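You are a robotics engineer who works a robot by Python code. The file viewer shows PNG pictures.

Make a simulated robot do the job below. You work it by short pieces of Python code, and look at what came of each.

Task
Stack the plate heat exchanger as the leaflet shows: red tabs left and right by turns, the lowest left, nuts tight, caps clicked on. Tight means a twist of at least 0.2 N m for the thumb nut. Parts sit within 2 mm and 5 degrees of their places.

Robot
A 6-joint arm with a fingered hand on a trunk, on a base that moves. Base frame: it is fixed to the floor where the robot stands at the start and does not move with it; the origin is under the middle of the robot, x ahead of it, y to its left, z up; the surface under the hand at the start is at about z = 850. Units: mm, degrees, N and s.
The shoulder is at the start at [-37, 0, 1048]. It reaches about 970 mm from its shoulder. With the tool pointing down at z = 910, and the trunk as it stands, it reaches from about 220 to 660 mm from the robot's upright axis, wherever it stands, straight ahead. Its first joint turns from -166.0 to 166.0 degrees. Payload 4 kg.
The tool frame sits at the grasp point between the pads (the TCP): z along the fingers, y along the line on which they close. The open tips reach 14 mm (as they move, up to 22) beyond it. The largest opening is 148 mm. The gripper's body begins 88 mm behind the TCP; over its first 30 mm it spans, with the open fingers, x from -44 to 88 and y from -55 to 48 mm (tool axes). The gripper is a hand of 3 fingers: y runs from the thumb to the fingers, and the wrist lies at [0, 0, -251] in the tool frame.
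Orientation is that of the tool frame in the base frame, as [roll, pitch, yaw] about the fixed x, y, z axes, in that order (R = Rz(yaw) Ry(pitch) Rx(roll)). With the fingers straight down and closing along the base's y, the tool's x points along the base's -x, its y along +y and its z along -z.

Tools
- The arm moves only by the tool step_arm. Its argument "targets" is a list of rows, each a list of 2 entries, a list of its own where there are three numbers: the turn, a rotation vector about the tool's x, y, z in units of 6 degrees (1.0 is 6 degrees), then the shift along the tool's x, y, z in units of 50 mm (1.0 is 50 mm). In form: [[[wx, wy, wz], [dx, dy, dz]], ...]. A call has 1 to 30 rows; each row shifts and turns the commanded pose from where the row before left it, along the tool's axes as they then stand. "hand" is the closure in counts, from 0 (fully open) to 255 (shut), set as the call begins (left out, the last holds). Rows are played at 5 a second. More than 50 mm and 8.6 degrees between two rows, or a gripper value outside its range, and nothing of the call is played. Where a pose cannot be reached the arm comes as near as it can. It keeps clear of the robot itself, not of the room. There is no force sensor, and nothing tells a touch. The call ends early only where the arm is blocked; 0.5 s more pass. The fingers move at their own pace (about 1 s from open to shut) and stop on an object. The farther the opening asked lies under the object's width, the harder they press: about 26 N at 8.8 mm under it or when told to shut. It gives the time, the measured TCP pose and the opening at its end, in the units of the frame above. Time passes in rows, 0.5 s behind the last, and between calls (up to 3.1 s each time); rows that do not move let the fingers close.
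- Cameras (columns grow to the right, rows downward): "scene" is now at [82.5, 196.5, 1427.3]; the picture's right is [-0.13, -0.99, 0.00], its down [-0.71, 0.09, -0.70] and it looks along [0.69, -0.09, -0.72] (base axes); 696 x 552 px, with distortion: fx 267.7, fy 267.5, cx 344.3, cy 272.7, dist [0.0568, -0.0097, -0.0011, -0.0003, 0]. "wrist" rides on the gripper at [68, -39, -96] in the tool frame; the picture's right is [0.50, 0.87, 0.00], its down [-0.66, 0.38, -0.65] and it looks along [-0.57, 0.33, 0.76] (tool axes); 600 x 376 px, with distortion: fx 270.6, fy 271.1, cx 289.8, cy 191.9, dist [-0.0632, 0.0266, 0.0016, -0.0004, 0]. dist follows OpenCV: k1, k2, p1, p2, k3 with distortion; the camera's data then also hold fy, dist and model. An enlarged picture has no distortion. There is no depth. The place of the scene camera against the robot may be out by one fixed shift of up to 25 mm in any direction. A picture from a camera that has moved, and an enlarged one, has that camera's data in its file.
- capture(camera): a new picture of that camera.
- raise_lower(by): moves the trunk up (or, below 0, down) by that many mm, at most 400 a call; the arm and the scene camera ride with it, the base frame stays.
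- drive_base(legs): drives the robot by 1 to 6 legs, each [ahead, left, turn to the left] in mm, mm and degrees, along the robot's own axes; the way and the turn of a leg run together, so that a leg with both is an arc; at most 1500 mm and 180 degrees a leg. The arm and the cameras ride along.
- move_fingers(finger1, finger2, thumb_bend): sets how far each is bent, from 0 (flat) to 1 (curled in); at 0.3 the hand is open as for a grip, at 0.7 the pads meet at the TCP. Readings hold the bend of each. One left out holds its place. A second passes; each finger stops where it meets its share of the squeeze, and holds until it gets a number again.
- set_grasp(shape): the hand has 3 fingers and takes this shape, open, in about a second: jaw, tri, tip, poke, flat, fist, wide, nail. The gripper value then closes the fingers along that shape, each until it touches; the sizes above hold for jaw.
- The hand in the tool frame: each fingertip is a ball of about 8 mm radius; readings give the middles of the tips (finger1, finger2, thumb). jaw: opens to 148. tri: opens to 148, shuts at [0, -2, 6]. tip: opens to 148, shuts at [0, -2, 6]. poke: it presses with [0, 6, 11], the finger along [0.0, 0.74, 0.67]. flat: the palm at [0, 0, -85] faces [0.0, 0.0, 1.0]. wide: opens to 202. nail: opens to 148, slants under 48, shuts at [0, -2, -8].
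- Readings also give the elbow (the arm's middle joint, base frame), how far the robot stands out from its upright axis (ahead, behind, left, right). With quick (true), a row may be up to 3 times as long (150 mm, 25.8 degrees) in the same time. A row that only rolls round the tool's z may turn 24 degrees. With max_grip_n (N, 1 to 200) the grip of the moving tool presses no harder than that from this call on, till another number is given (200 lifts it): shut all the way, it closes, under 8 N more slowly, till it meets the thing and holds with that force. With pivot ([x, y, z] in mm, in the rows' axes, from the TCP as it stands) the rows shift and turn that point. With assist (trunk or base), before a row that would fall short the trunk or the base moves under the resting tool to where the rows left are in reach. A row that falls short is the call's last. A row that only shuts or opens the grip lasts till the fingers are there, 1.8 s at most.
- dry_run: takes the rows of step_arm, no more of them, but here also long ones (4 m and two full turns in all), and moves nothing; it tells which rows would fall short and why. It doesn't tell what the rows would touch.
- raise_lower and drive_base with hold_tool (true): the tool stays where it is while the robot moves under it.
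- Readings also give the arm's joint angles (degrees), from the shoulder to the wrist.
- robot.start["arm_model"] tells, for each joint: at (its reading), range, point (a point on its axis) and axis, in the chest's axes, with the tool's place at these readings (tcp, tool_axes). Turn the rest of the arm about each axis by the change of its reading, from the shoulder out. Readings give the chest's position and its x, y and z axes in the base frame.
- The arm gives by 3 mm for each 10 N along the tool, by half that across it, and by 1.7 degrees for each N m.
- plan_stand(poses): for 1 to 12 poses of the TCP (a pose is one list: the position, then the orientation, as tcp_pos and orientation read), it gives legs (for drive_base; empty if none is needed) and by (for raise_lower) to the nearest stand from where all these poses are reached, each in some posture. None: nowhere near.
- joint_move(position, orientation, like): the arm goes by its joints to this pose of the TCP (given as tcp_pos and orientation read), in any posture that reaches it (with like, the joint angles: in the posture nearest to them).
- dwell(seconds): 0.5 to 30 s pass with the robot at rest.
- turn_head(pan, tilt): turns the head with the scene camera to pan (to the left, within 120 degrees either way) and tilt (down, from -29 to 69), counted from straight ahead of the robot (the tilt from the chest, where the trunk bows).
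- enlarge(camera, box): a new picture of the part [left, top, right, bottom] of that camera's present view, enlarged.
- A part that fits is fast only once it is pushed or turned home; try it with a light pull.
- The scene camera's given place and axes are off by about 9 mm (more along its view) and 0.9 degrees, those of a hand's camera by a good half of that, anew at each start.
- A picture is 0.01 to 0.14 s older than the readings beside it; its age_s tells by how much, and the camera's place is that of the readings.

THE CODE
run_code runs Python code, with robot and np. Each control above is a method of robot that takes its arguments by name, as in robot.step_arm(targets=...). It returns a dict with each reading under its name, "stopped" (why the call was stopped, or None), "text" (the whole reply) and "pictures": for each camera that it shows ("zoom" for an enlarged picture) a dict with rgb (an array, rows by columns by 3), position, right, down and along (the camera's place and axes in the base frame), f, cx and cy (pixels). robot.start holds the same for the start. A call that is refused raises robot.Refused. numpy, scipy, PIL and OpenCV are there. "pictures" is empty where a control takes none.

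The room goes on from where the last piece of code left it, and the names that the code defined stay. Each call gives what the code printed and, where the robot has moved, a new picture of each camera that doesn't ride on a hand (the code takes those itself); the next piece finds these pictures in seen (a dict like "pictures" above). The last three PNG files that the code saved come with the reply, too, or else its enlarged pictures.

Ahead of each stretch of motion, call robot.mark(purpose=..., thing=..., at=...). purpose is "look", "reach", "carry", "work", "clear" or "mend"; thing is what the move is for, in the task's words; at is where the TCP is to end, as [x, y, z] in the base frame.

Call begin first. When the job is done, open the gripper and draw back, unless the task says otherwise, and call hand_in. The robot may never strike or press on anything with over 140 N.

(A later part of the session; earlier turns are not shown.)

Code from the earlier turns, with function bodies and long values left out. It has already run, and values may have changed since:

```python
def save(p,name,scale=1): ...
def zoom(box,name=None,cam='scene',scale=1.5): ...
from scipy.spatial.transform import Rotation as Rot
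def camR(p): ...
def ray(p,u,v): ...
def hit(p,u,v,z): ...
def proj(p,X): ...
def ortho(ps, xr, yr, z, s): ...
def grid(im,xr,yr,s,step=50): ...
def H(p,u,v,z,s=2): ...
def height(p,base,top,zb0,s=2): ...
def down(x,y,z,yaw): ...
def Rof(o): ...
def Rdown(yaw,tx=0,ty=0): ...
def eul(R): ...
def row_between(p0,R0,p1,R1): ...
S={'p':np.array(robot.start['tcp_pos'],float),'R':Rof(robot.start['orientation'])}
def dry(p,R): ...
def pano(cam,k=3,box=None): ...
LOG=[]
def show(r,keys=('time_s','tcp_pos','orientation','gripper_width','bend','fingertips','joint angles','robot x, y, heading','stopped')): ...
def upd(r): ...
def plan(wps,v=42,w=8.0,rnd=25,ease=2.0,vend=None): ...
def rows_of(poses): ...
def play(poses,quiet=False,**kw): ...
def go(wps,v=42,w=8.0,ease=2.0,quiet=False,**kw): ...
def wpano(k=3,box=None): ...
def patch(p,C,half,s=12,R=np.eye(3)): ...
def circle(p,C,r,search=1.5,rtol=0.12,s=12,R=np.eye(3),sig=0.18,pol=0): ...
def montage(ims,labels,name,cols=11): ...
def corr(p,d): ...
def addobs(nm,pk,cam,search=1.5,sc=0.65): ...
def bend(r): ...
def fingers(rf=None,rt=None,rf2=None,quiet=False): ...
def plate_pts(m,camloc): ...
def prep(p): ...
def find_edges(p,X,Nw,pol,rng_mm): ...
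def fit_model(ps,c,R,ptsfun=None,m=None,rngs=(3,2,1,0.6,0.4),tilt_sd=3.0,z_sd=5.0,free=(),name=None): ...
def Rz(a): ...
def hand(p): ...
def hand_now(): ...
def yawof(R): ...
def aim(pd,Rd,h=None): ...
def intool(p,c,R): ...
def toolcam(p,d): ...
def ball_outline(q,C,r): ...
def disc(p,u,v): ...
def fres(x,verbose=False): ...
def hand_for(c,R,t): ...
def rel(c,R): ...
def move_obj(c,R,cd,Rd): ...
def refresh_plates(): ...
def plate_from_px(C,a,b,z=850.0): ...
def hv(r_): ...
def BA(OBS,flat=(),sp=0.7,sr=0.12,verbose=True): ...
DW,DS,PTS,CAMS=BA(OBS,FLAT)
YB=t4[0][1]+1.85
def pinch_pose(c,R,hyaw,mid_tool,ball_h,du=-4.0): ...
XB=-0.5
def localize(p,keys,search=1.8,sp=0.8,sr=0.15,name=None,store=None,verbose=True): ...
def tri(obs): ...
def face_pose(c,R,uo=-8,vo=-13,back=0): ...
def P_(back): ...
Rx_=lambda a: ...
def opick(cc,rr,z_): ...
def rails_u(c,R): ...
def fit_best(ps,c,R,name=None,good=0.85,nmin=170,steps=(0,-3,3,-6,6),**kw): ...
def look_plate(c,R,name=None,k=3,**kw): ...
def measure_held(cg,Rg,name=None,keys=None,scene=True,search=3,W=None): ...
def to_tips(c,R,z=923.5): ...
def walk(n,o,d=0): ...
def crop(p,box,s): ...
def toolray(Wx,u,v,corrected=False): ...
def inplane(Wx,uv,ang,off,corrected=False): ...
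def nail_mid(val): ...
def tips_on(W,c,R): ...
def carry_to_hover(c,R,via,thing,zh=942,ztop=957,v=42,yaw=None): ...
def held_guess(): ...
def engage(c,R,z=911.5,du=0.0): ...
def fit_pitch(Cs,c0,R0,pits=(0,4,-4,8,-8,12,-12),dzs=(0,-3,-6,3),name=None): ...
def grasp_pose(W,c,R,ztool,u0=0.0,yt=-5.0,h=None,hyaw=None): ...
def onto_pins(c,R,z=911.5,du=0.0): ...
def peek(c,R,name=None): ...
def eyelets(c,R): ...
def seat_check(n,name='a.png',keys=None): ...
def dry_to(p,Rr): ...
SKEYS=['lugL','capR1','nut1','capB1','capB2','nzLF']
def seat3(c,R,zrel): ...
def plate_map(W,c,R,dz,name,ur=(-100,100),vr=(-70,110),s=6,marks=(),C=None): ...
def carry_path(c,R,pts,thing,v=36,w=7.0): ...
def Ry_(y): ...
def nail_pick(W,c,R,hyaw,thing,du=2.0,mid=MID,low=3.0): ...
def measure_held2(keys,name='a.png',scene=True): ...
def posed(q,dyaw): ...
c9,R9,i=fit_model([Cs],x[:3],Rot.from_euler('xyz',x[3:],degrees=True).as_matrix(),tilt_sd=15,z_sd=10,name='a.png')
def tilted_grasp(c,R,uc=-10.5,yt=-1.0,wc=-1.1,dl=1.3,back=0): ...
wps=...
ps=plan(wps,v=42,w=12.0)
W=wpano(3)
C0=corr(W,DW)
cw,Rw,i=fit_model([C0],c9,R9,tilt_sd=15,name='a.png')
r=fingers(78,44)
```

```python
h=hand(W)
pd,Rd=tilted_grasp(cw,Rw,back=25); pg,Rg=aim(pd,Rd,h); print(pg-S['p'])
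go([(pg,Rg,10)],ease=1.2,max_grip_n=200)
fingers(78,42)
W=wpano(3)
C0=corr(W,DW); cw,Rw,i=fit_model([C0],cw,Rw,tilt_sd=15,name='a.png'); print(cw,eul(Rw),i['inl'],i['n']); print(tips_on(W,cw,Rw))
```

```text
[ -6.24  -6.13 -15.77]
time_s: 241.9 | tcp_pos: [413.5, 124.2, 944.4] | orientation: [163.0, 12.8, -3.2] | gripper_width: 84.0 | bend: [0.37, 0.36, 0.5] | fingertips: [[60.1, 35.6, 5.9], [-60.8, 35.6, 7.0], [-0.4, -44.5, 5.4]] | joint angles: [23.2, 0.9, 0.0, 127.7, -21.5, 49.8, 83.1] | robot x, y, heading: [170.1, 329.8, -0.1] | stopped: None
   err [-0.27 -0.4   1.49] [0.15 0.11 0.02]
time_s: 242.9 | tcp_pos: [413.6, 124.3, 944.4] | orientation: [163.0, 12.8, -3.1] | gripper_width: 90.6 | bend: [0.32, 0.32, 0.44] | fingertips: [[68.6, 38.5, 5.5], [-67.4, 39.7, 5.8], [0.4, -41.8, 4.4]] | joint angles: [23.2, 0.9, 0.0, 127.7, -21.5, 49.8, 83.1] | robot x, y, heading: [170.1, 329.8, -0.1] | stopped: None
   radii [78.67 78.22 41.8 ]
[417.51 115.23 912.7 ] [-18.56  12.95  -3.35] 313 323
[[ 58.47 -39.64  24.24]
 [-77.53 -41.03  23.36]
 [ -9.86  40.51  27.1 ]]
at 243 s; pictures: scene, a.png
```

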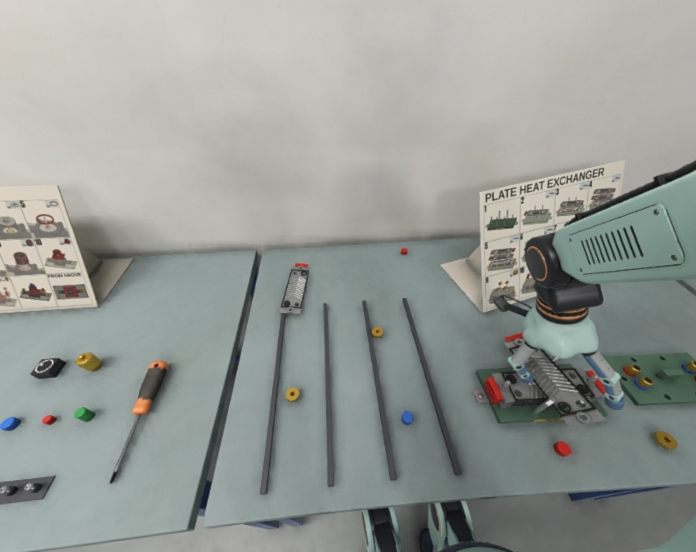

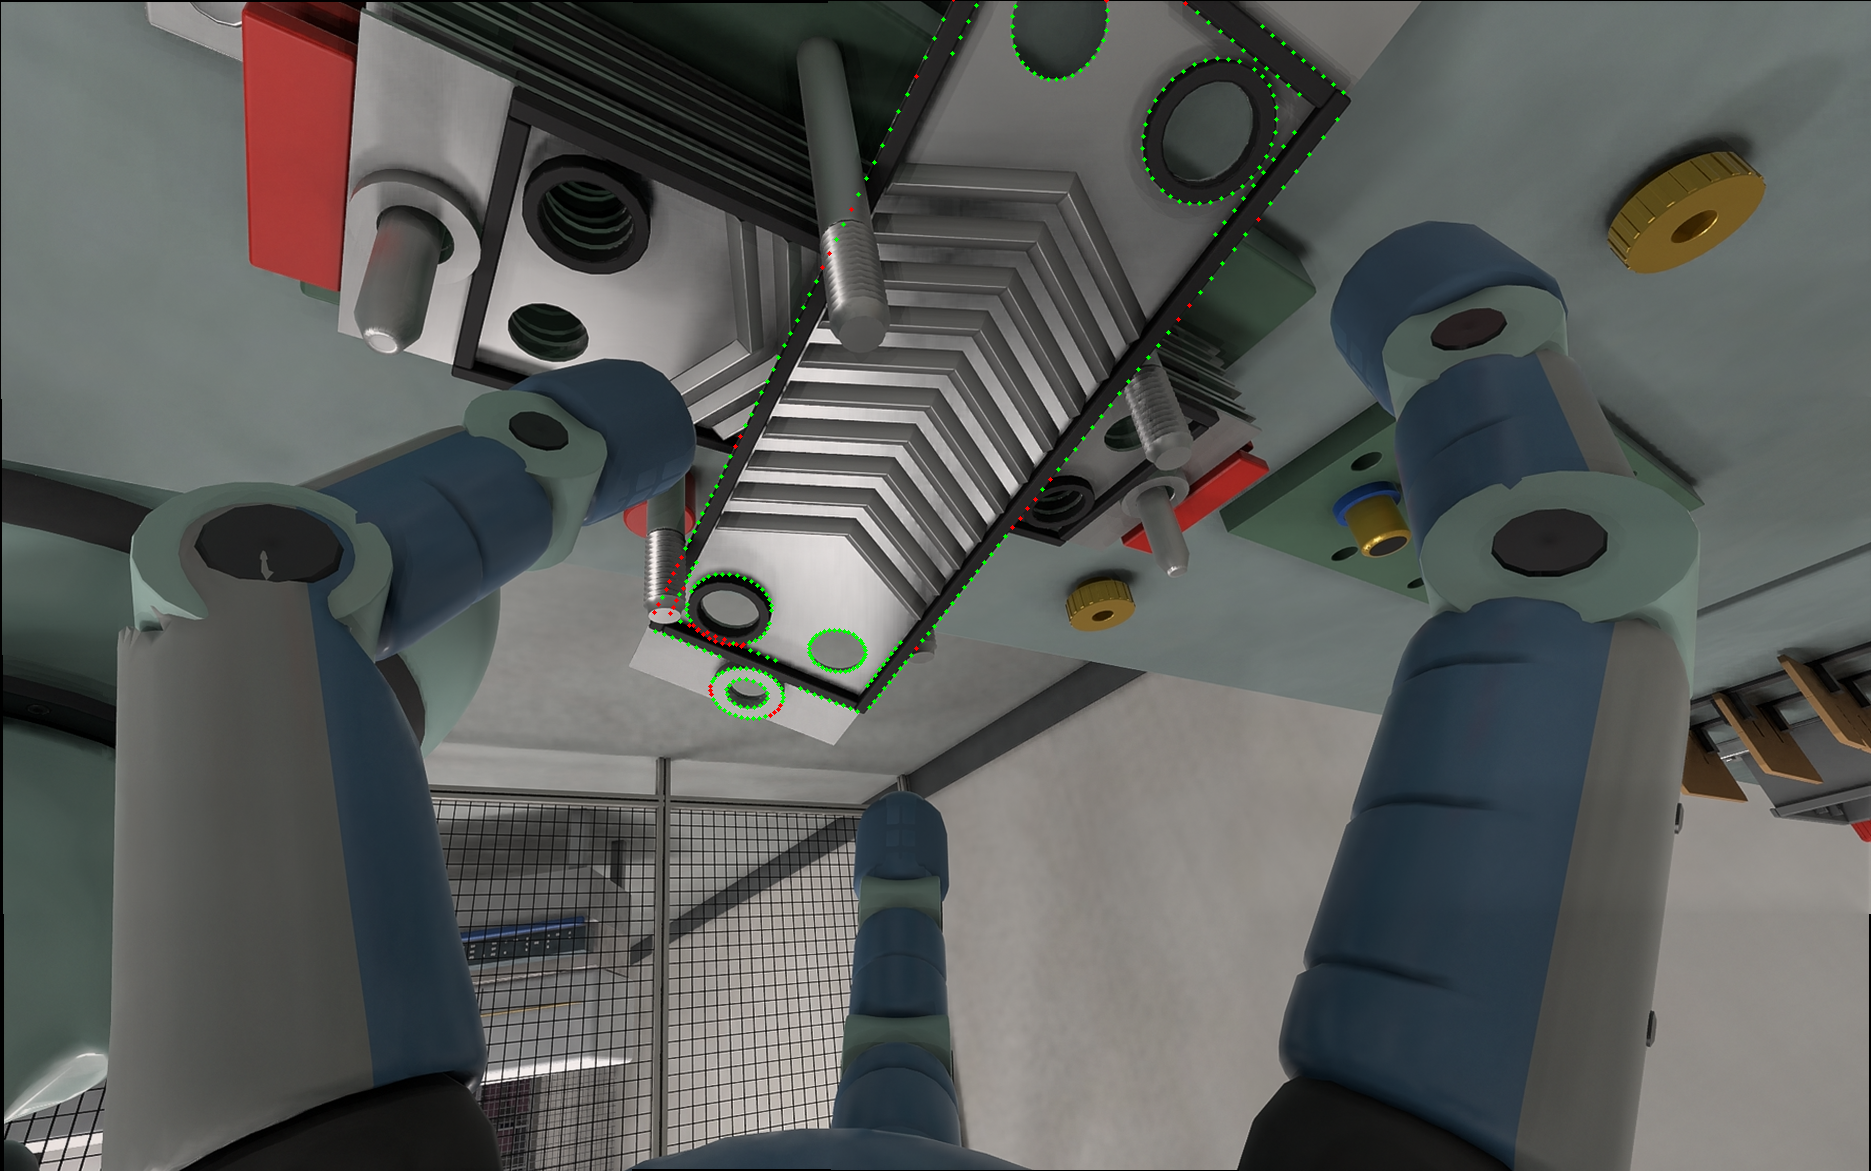

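```python
h=hand(W)
pd,Rd=tilted_grasp(cw,Rw,back=0); pg,Rg=aim(pd,Rd,h); print(pg-S['p'])
go([(pg-Rg[:,2]*10,Rg,10),(pg,Rg,5)],ease=1.2,max_grip_n=10)
W=wpano(3)
C0=corr(W,DW); cw2,Rw2,i=fit_model([C0],cw,Rw,tilt_sd=15,name='a.png'); print(cw2,eul(Rw2),i['inl'],i['n']); print(tips_on(W,cw2,Rw2))
```

```text
[ -5.69  -7.26 -23.84]
time_s: 244.3 | tcp_pos: [409.6, 117.7, 920.3] | orientation: [162.9, 12.8, -3.1] | gripper_width: 87.7 | bend: [0.32, 0.32, 0.51] | fingertips: [[68.6, 38.5, 5.5], [-67.4, 39.7, 5.8], [0.1, -37.9, 4.3]] | joint angles: [24.2, 3.5, 0.0, 129.4, -23.3, 45.6, 84.6] | robot x, y, heading: [170.1, 329.8, -0.1] | stopped: None
   err [1.52 0.36 1.23] [ 0.19  0.37 -0.16]
[418.88 116.12 911.86] [-18.58  12.88  -3.27] 315 337
[[ 59.05 -39.29   0.14]
 [-76.95 -40.56  -0.33]
 [ -9.5   37.02   2.94]]
at 244 s; pictures: scene, a.png
```

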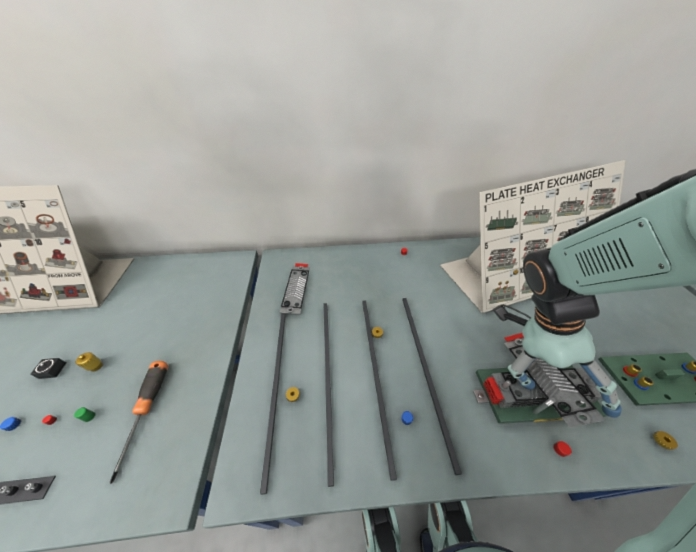

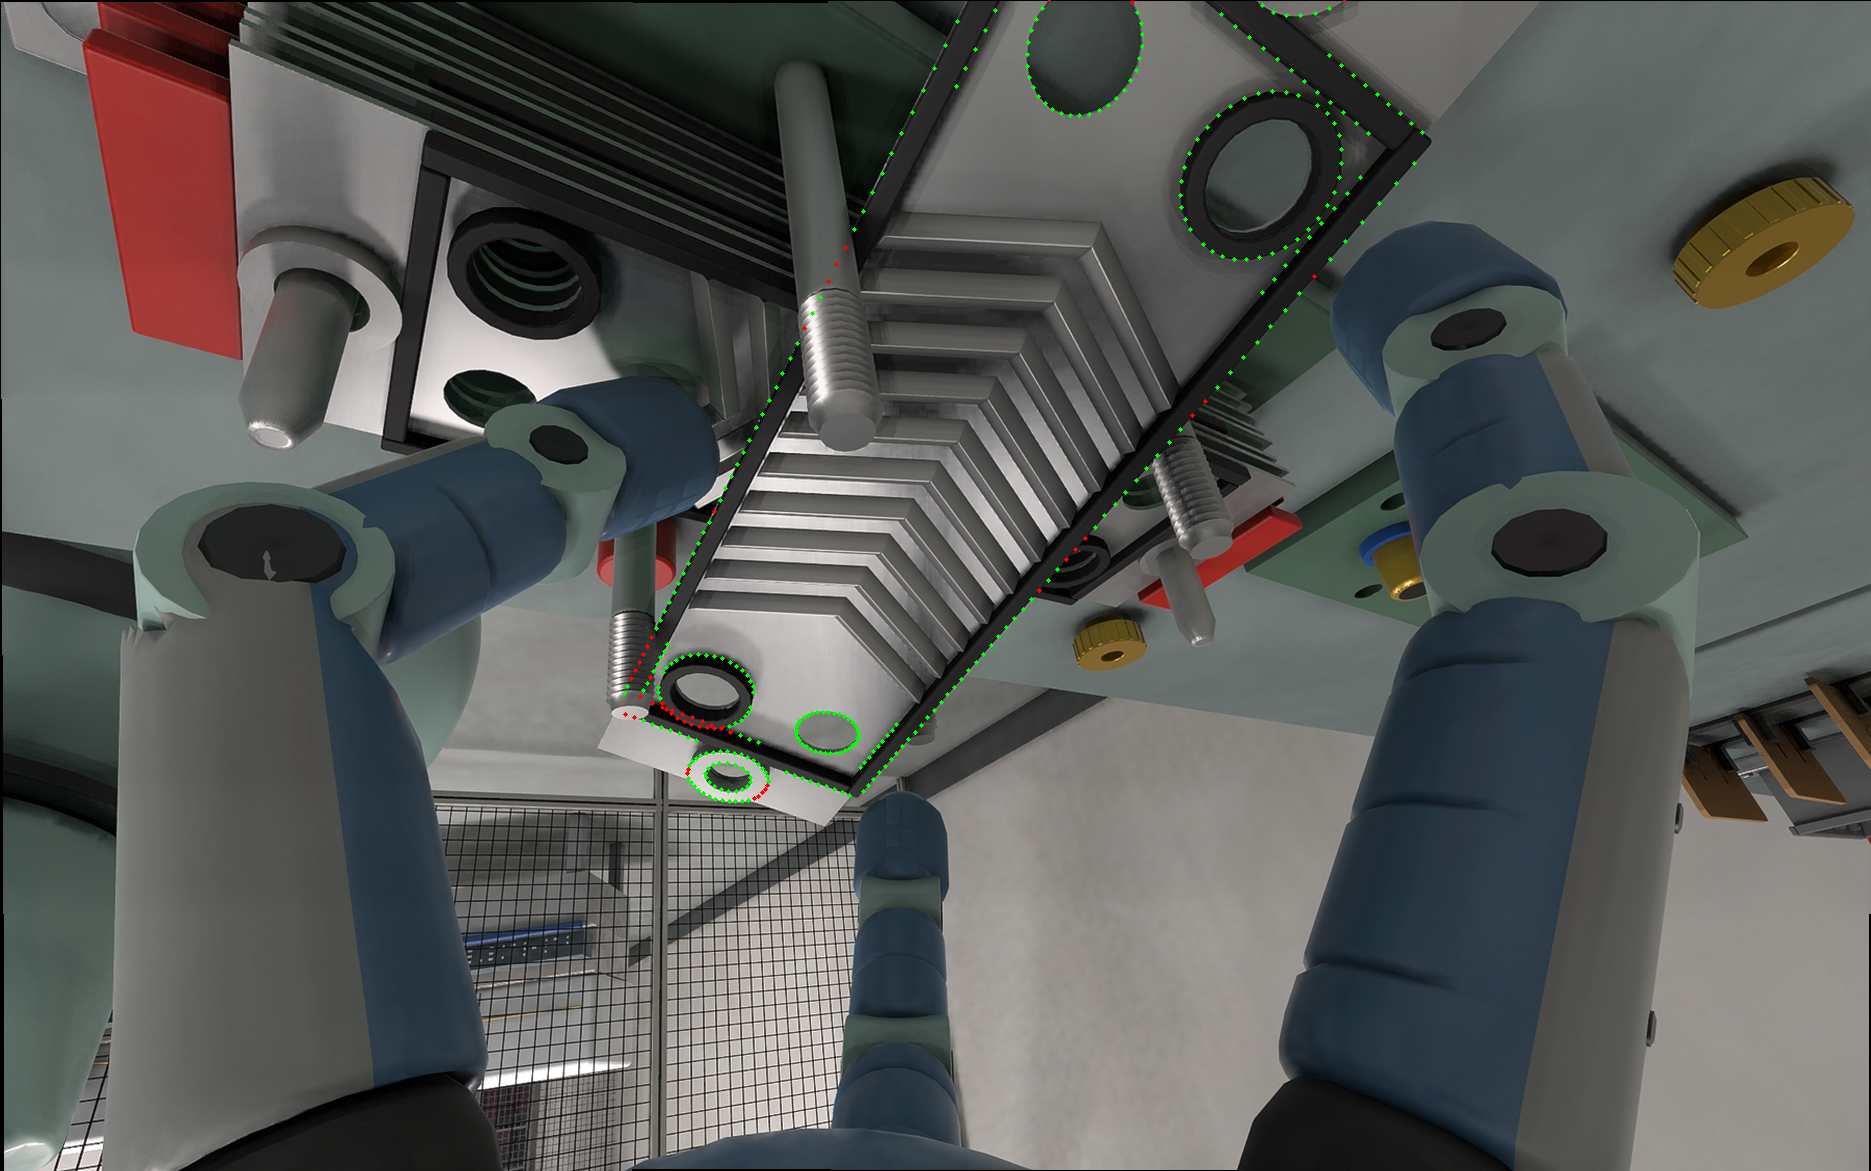

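```python
fingers(66,28)
W=wpano(3)
C0=corr(W,DW); cw3,Rw3,i=fit_model([C0],cw2,Rw2,tilt_sd=15,name='a.png'); print(cw3,eul(Rw3),i['inl'],i['n']); print(tips_on(W,cw3,Rw3)); t=intool(W,cw3,Rw3); print(t[0],eul(t[1]))
```

```text
time_s: 245.6 | tcp_pos: [409.3, 118.2, 919.9] | orientation: [162.9, 12.8, -3.1] | gripper_width: 76.8 | bend: [0.36, 0.37, 0.55] | fingertips: [[60.7, 34.7, 6.3], [-60.5, 34.9, 6.0], [-0.6, -34.1, 4.6]] | joint angles: [24.2, 3.6, 0.0, 129.4, -23.3, 45.6, 84.7] | robot x, y, heading: [170.1, 329.8, -0.1] | stopped: None
   radii [69.92 69.84 34.11]
[419.02 116.1  912.15] [-19.35  12.33  -3.28] 298 322
[[ 51.01 -34.55  -2.09]
 [-70.18 -35.23  -0.81]
 [-10.52  33.91   2.57]]
[ 9.81 -0.08  5.87] [177.95   0.47   0.21]
at 246 s; pictures: scene, a.png
```

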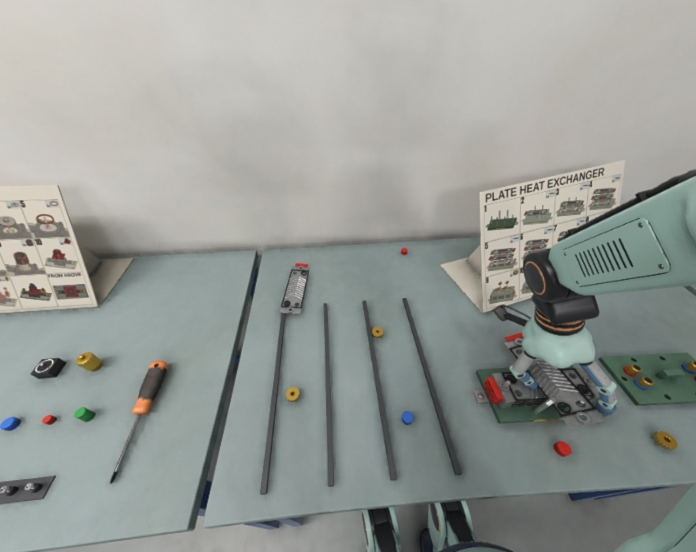

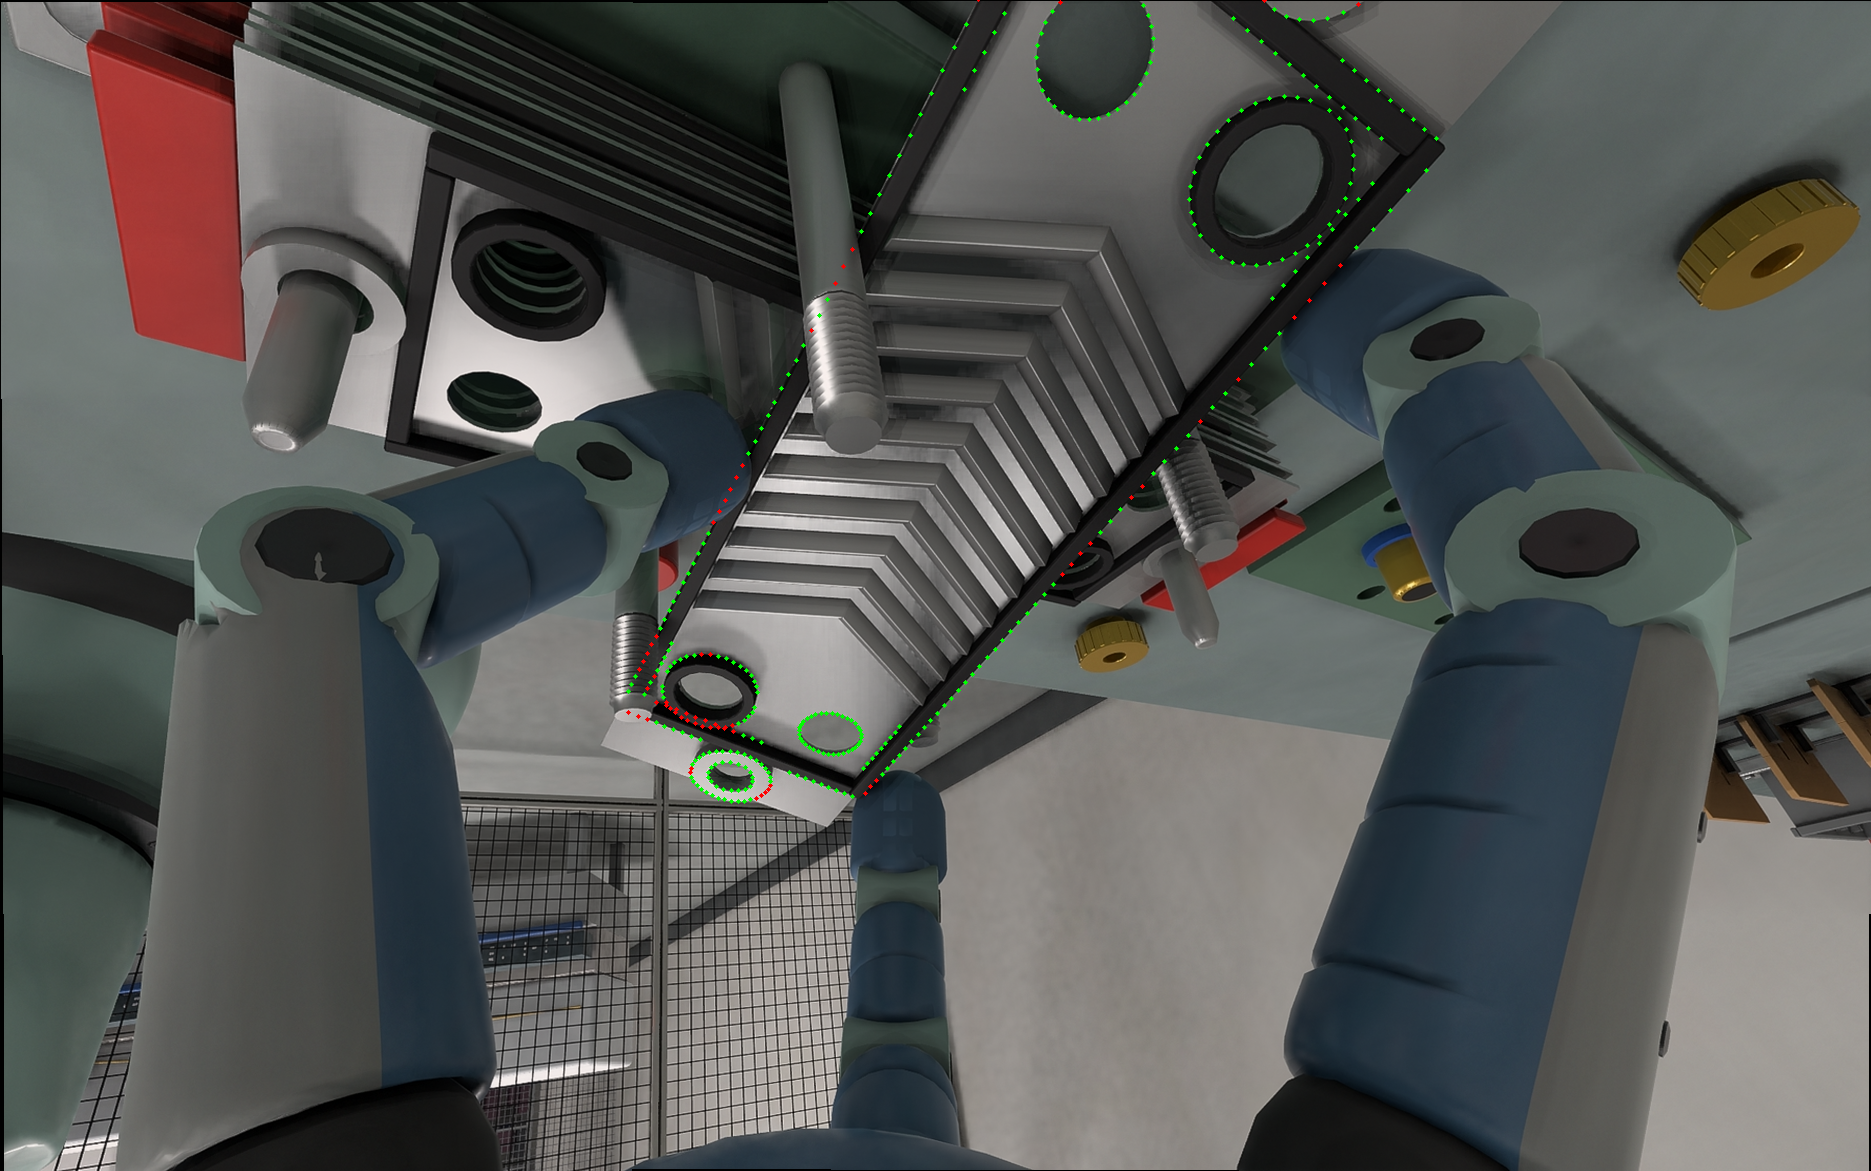

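```python
S['t']=t
go([(S['p']+[0,-0.5,18],S['R'],6)],ease=1.2)
cg,Rg=held_guess(); W=wpano(3)
C0=corr(W,DW); cw4,Rw4,i=fit_model([C0],cg,Rg,tilt_sd=15,name='a.png'); print(cw4,eul(Rw4),i['inl'],i['n']); print(tips_on(W,cw4,Rw4)); t=intool(W,cw4,Rw4); print(t[0],eul(t[1]))
```

```text
time_s: 246.9 | tcp_pos: [408.1, 117.4, 936.9] | orientation: [162.6, 12.8, -3.3] | gripper_width: 72.8 | bend: [0.38, 0.38, 0.58] | fingertips: [[59.6, 33.2, 5.9], [-57.8, 34.1, 6.1], [-0.8, -30.4, 6.0]] | joint angles: [24.5, 1.5, 0.0, 128.5, -22.6, 48.1, 83.1] | robot x, y, heading: [170.1, 329.8, -0.1] | stopped: None
   err [ 0.02  0.56 -0.17] [-0.07  0.31  0.03]
[416.48 111.37 926.83] [-12.78  15.37  -6.54] 32 51
[[ 50.54 -28.59  10.19]
 [-66.53 -34.55   3.66]
 [-12.09  32.05   0.53]]
[ 9.85  1.87 10.32] [-174.47   -3.36    2.15]
at 247 s; pictures: scene, a.png
```

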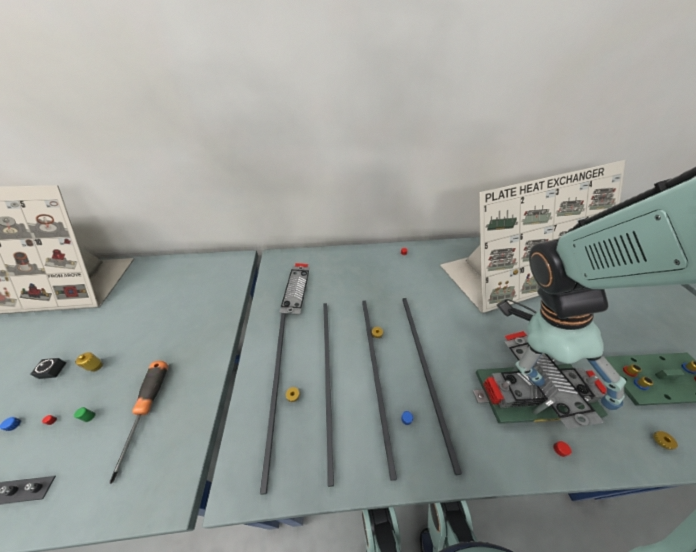

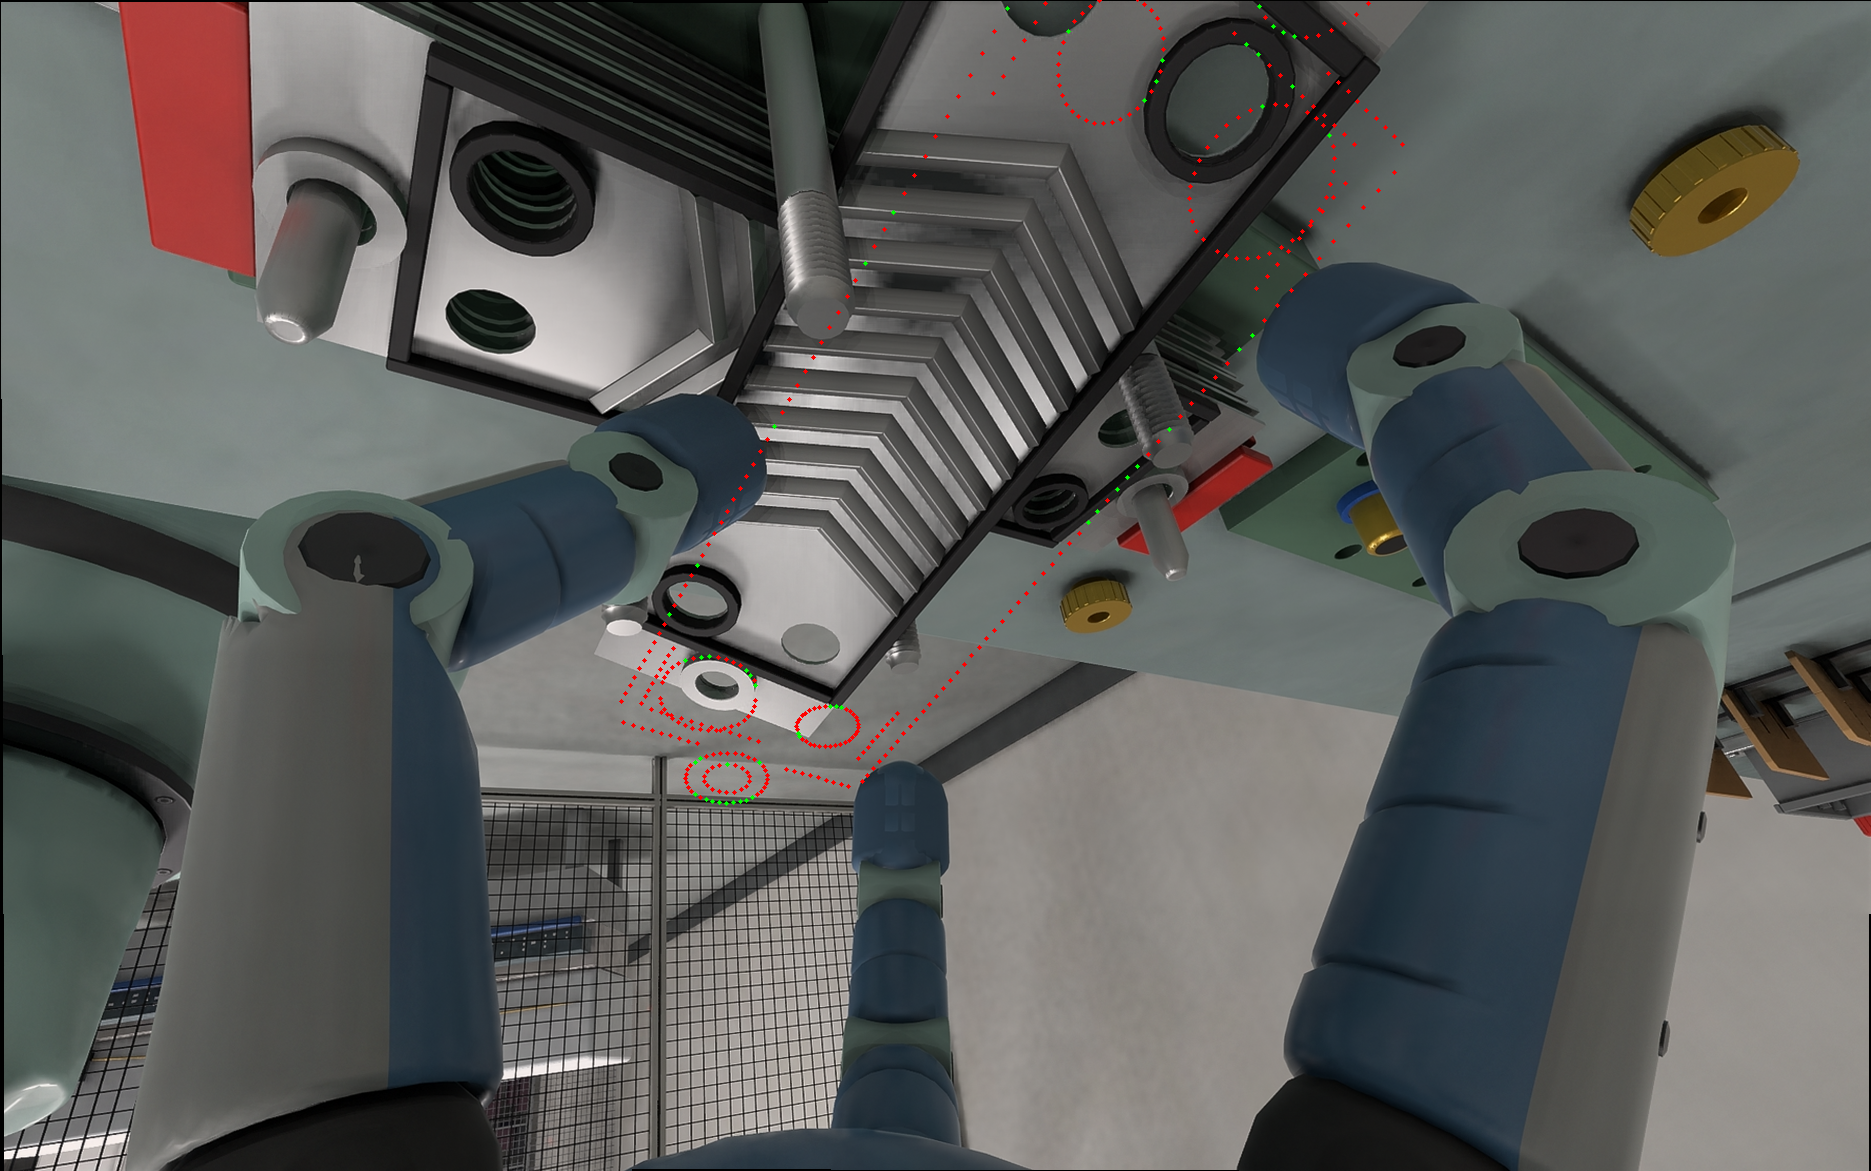

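```python
C=localize(C0,['stFL','stFR','stNL','stNR','pinL','pinR','nut1','nut2'],search=3,sp=1.5,sr=0.2,name='b.png')
best=None
for dr in(0,-3,3):
  for dp in(0,-3,3):
    a,b,i=fit_model([C],c9,R9@Rot.from_rotvec([dr,dp,0],degrees=True).as_matrix(),tilt_sd=15)
    if best is None or i['inl']>best[2]['inl']: best=(a,b,i)
cw,Rw,i=fit_model([C],best[0],best[1],rngs=(1,.6,.4),tilt_sd=15,name='a.png'); print(cw,eul(Rw),i['inl'],i['n'])
def studs_on(c,R):
  for k in['stFL','stFR','stNL','stNR']:
    top=PTS[k]; loc=R.T@(top-c); d=R.T@np.array([0,0,-1.]); t=-loc[2]/d[2]; print(k,'top in plate frame',loc.round(1),'axis crosses top plane',(loc+t*d).round(1),'z',round(929.5-t,1))
  for u in(-90,-72,-26,-10,0,26,72,90):
    print(u,[ (c+R@[u,v,-3.9]).round(1) for v in(26.8,-26.8)])
studs_on(cw,Rw)
Sq=pano('scene',6,[460,300,660,470]); Cs=localize(corr(Sq,DS),SKEYS,search=3.5,sp=2,sr=0.2); save(Sq,'c.png')
a,b,i=fit_model([Cs],cw,Rw,tilt_sd=15); print(a,eul(b),i['inl'],i['n'])
```

```text
loc [ 1.5   1.08  1.5   0.13  0.19 -0.05] {'stFL': 8.0, 'stFR': 0.1, 'stNL': 17.3, 'stNR': 0.1, 'pinL': 52.0, 'pinR': 11.7, 'nut1': 18.2, 'nut2': 0.2}
[416.82 114.2  912.89] [-18.51   9.45  -3.16] 249 271
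stFL top in plate frame [25.5 23.3 30.1] axis crosses top plane [30.7 33.3  0. ] z 897.4
stFR top in plate frame [ 25.4 -33.6  11. ] axis crosses top plane [ 27.3 -29.9   0. ] z 917.7
stNL top in plate frame [-49.4  27.4  18.3] axis crosses top plane [-46.2  33.5   0. ] z 909.9
stNR top in plate frame [-49.5 -29.5  -0.8] axis crosses top plane [-49.6 -29.7   0. ] z 930.3
-90 [array([327.5, 143.3, 915.6]), array([327.5,  92.4, 932.4])]
-72 [array([345.2, 142.4, 912.7]), array([345.2,  91.5, 929.5])]
-26 [array([390.5, 139.9, 905.1]), array([390.5,  89. , 921.9])]
-10 [array([406.3, 139. , 902.5]), array([406.3,  88.1, 919.3])]
0 [array([416.2, 138.5, 900.8]), array([416.1,  87.5, 917.6])]
26 [array([441.8, 137. , 896.6]), array([441.7,  86.1, 913.4])]
72 [array([487.1, 134.5, 889. ]), array([487.1,  83.6, 905.8])]
90 [array([504.8, 133.6, 886.1]), array([504.8,  82.6, 902.8])]
  loc [-0.57 -1.52 -0.66 -0.09  0.01  0.07] {'lugL': 0.5, 'capR1': 0.6, 'nut1': 12.5, 'capB1': 12.3, 'nzLF': 0.3}
[416.35 116.47 915.59] [-10.12  10.8   -4.09] 93 147
at 247 s; pictures: b.png, a.png, c.png
```

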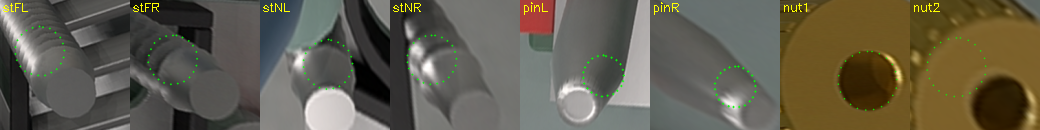

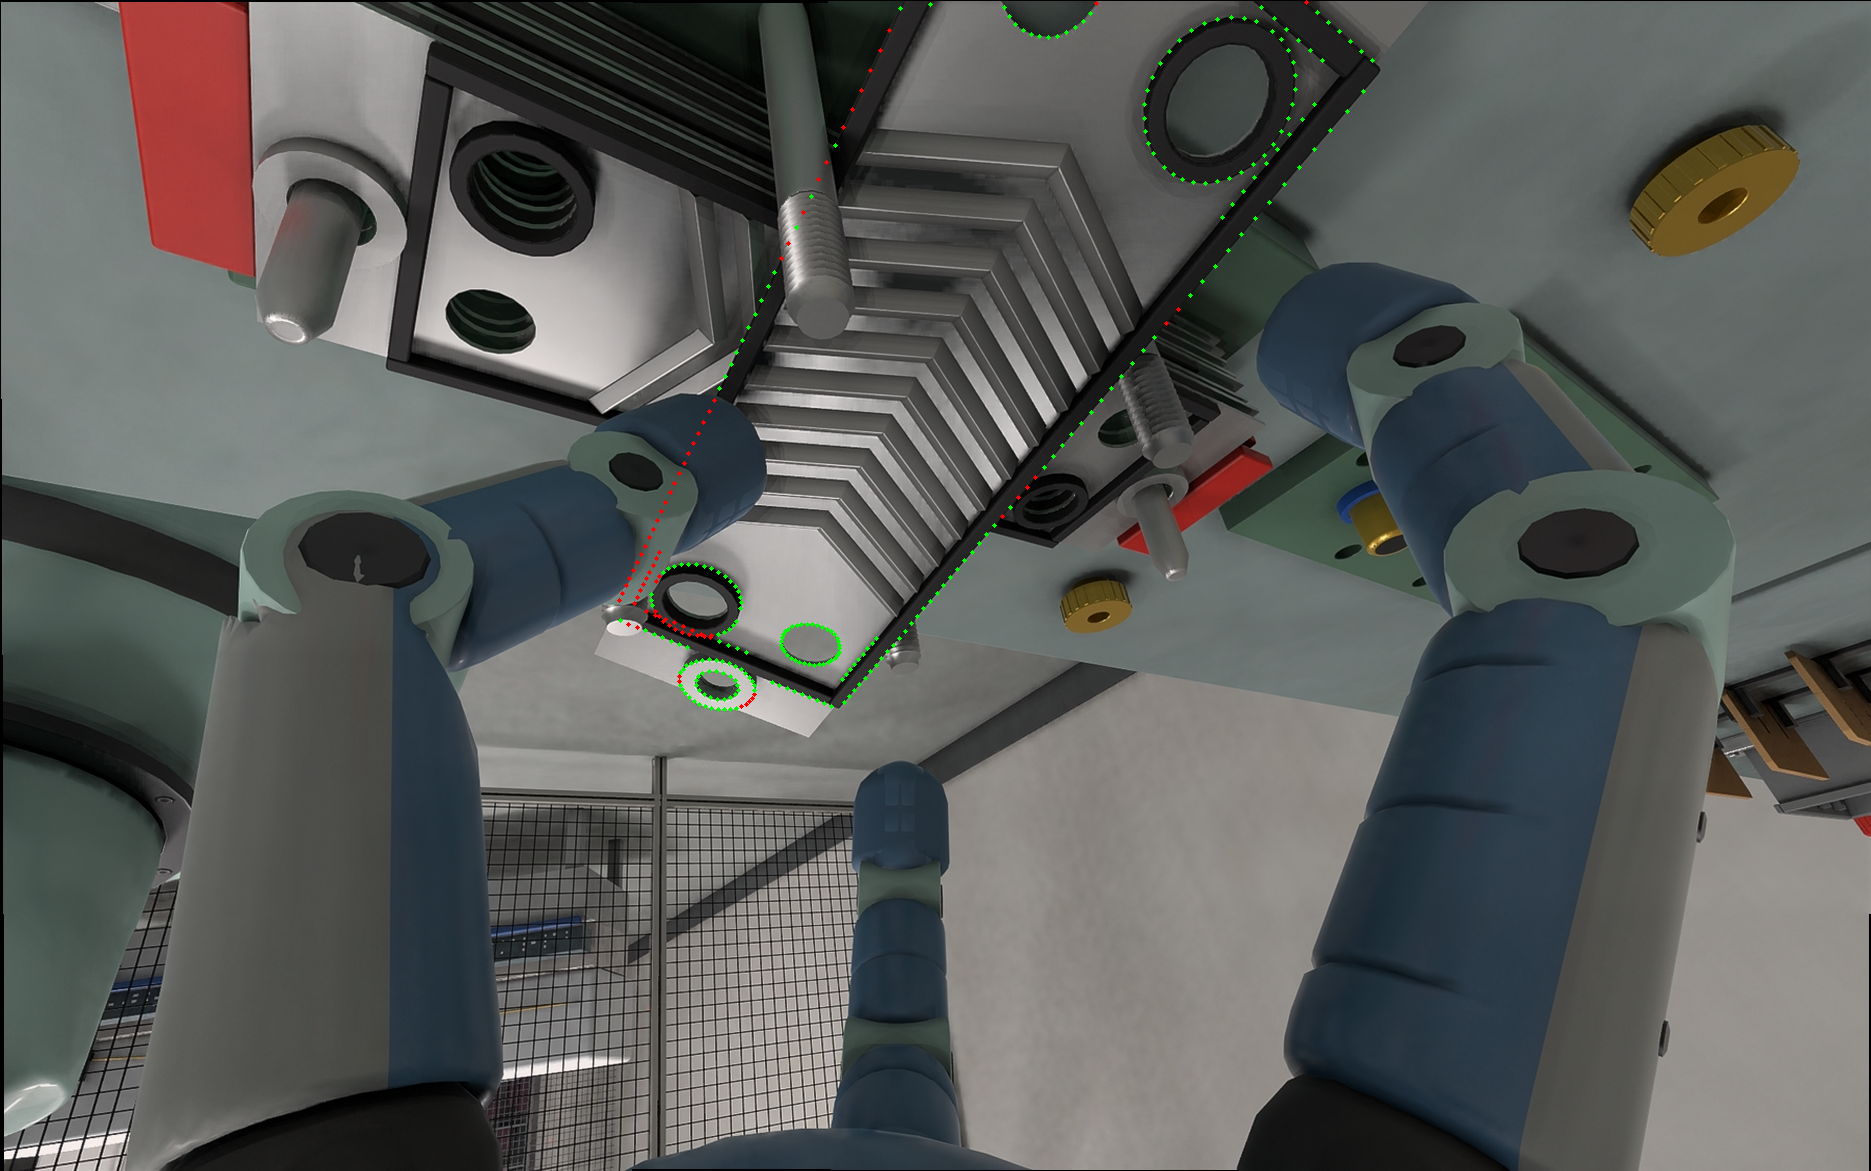

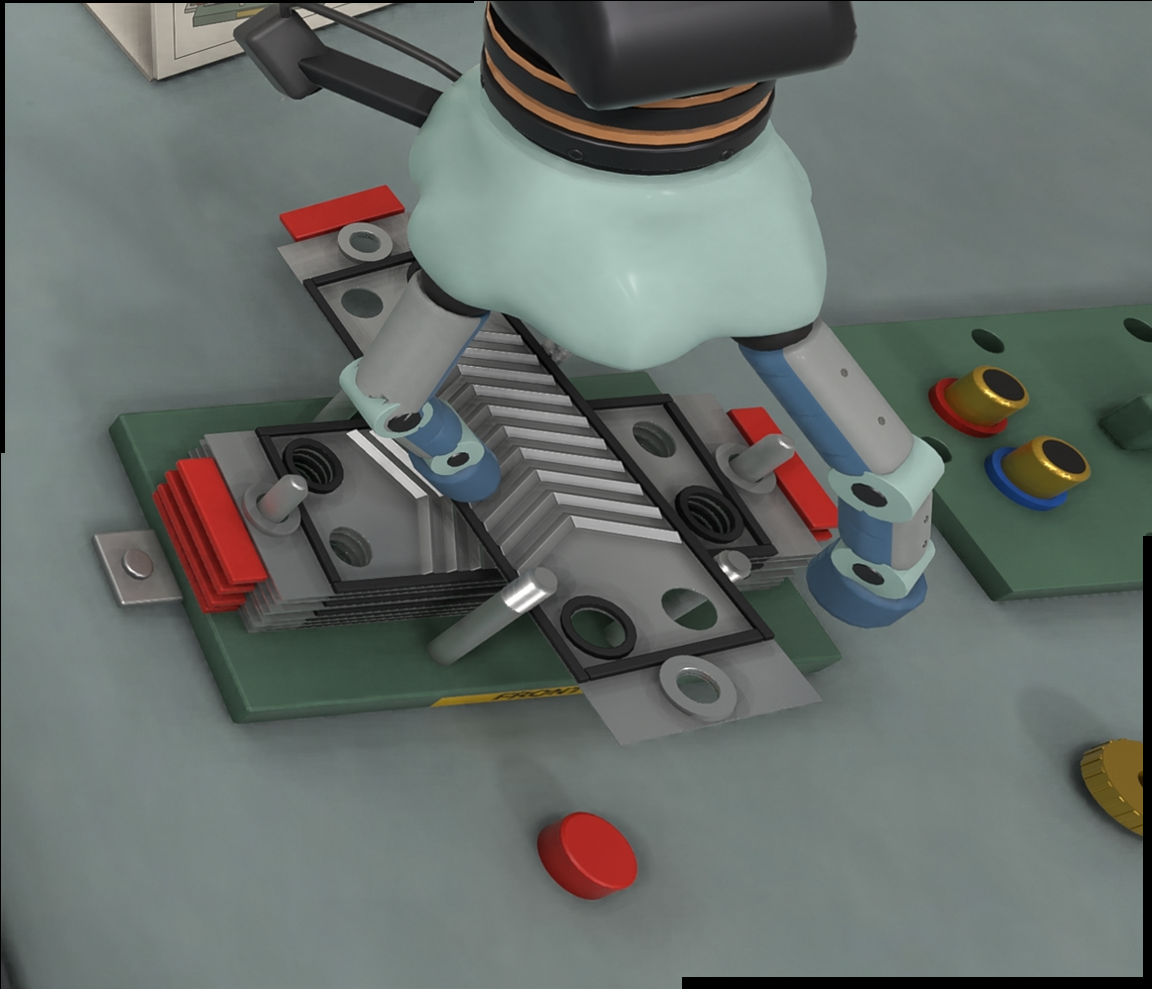

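```python
C=localize(C0,['stFL','stFR','stNL','stNR','pinL','pinR','nut1','nut2'],search=6,sp=2,sr=0.2,name='b.png')
cw,Rw,i=fit_model([C],cw+C['position']-C0['position'],Rw,tilt_sd=15); print(cw,eul(Rw),i['inl'],i['n'])
a,b,i=fit_model([Cs],cw,Rw,tilt_sd=15); print(a,eul(b),i['inl'],i['n'])
c9,R9,i=fit_model([C,Cs],cw,Rw,tilt_sd=15); print(c9,eul(R9),i['inl'],i['n']); studs_on(c9,R9)
def rev_grasp(c,R,uc=-8.5,yt=-1.0,wc=-2.2,back=0):
    Rh=R@np.diag([-1.,1,-1])
    return c+R@[uc,0,wc]-Rh@np.array([XB,yt+YB,6.0+back]),Rh
ph,Rh=rev_grasp(c9,R9,back=32); print(ph,eul(Rh))
R0=S['R']; p0=S['p'].copy(); top=ph-Rh[:,2]*18
Rm=Rot.from_matrix(R0.T@Rh).as_rotvec(degrees=True); print(Rm)
Rq=lambda a:R0@Rot.from_rotvec([0,0,a],degrees=True).as_matrix()
wps=[(p0-R0[:,2]*28,R0,20),(top,Rq(-40)),(top,Rq(-140)),(ph,Rh,15)]
ps=plan(wps,v=42,w=14.0); print(len(ps)); print(robot.dry_run(targets=rows_of(ps)[:30])['text'])
T=S['tips']
for q,Q in ps:
    X=q+T@Q.T; print(eul(Q).round(0),X[:,2].round(0),[round(min(np.linalg.norm(x-PTS[k]) for k in['stFL','stFR','stNL','stNR','pinL','pinR'])) for x in X])
```

```text
loc [ 0.65 -2.43 -0.06  0.14  0.1   0.02] {'stFL': 62.5, 'stFR': 58.2, 'stNL': 1.1, 'stNR': 22.0, 'pinL': 0.7, 'pinR': 1.0, 'nut1': 0.5, 'nut2': 0.6}
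[419.19 116.31 910.47] [-18.51   9.43  -3.27] 249 271
[418.68 117.61 911.84] [-18.62   9.32  -3.2 ] 348 369
[419.13 116.52 910.59] [-18.8    9.18  -3.09] 583 640
stFL top in plate frame [23.1 20.2 31.1] axis crosses top plane [28.4 30.8  0. ] z 896.3
stFR top in plate frame [ 23.  -36.5  11.7] axis crosses top plane [ 25.  -32.6   0. ] z 916.9
stNL top in plate frame [-51.8  24.3  19.7] axis crosses top plane [-48.4  31.    0. ] z 908.4
stNR top in plate frame [-52.  -32.4   0.4] axis crosses top plane [-51.9 -32.3   0. ] z 929.1
-90 [array([329.7, 145.5, 912.8]), array([329.8,  94.7, 929.8])]
-72 [array([347.5, 144.5, 909.9]), array([347.5,  93.7, 927. ])]
-26 [array([392.8, 142.1, 902.6]), array([392.9,  91.3, 919.6])]
-10 [array([408.6, 141.2, 900. ]), array([408.6,  90.4, 917.1])]
0 [array([418.5, 140.7, 898.4]), array([418.5,  89.9, 915.5])]
26 [array([444.1, 139.3, 894.3]), array([444.1,  88.5, 911.3])]
72 [array([489.4, 136.9, 886.9]), array([489.5,  86.1, 904. ])]
90 [array([507.2, 135.9, 884.1]), array([507.2,  85.1, 901.1])]
[416.28 128.87 945.27] [-161.2    -9.18  176.91]
[  -5.96   -2.35 -178.93]
17
every row is in reach
fingertips at the last pose, as now bent (base frame): [[358.0, 162.0, 938.0], [473.0, 156.0, 920.0], [416.0, 97.0, 950.0]]
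[163.  13.  -3.] [932. 959. 927.] [23, 33, 35]
[163.  13.  -2.] [943. 970. 939.] [29, 43, 39]
[165.  15.   4.] [949. 980. 948.] [40, 51, 42]
[168.  18.  17.] [945. 982. 951.] [48, 53, 40]
[173.  20.  31.] [940. 981. 953.] [40, 57, 38]
[178.  22.  45.] [936. 979. 956.] [35, 64, 36]
[-177.   21.   59.] [933. 976. 958.] [33, 55, 35]
[-172.   20.   73.] [932. 972. 961.] [36, 46, 37]
[-167.   18.   87.] [932. 967. 963.] [42, 39, 40]
[-164.   14.  101.] [933. 961. 965.] [31, 36, 44]
[-161.   10.  114.] [935. 956. 966.] [22, 38, 50]
[-159.    6.  126.] [939. 950. 967.] [22, 45, 54]
[-158.    1.  139.] [942. 944. 966.] [31, 46, 53]
[-159.   -3.  151.] [942. 936. 962.] [41, 38, 52]
[-160.   -6.  164.] [940. 927. 956.] [29, 32, 45]
[-161.   -8.  174.] [939. 921. 951.] [23, 30, 39]
[-161.   -9.  177.] [939. 920. 949.] [22, 30, 37]
at 247 s; pictures: scene, b.png
```

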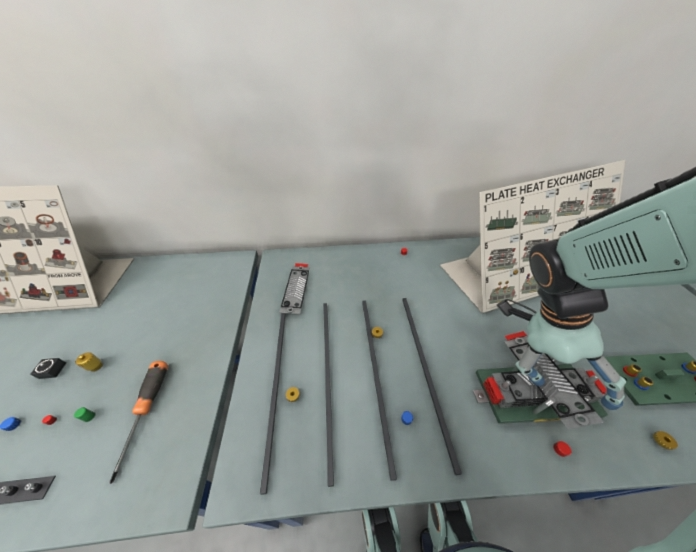

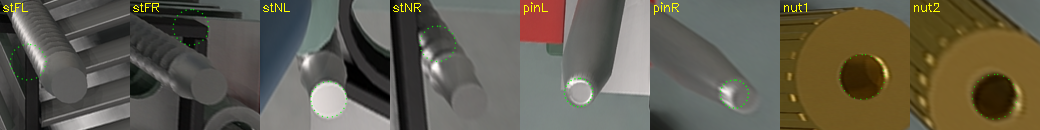

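```python
robot.mark(purpose='mend',thing='ninth plate',at=[411,119,915])
top=ph-Rh[:,2]*24
wps=[(p0-R0[:,2]*32,R0,20),(top,Rq(-40)),(top,Rq(-145)),(ph,Rh,12)]
ps=plan(wps,v=42,w=13.0); r=play(ps,quick=True,max_grip_n=200)
fingers(79,43)
W=wpano(3)
C0=corr(W,DW); cw,Rw,i=fit_best([C0],c9,R9,tilt_sd=15,name='a.png'); print(cw,eul(Rw),i['inl'],i['n']); print(tips_on(W,cw,Rw))
```

```text
time_s: 251.0 | tcp_pos: [416.8, 129.4, 945.0] | orientation: [-161.0, -9.2, 176.9] | gripper_width: 72.8 | bend: [0.38, 0.38, 0.58] | fingertips: [[59.6, 33.2, 5.9], [-57.8, 34.1, 6.1], [-0.8, -30.4, 6.0]] | joint angles: [21.9, -1.5, 0.0, 130.4, -23.8, 46.3, -92.9] | robot x, y, heading: [170.1, 329.8, -0.1] | stopped: None
   err [ 0.52  0.53 -0.27] [0.2  0.02 0.  ]
time_s: 252.2 | tcp_pos: [416.8, 129.4, 945.2] | orientation: [-161.1, -9.0, 176.8] | gripper_width: 92.4 | bend: [0.32, 0.31, 0.43] | fingertips: [[68.9, 40.1, 6.3], [-68.9, 40.1, 6.5], [-0.3, -43.0, 6.3]] | joint angles: [21.9, -1.5, 0.0, 130.4, -23.8, 46.3, -92.8] | robot x, y, heading: [170.1, 329.8, -0.1] | stopped: None
   radii [79.72 79.72 43.  ]
[417.78 116.83 910.46] [-18.78   9.35  -3.16] 396 423
[[-76.71  40.31  29.18]
 [ 61.09  40.09  29.57]
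 [ -7.64 -42.9   29.8 ]]
at 252 s; pictures: scene, a.png
```

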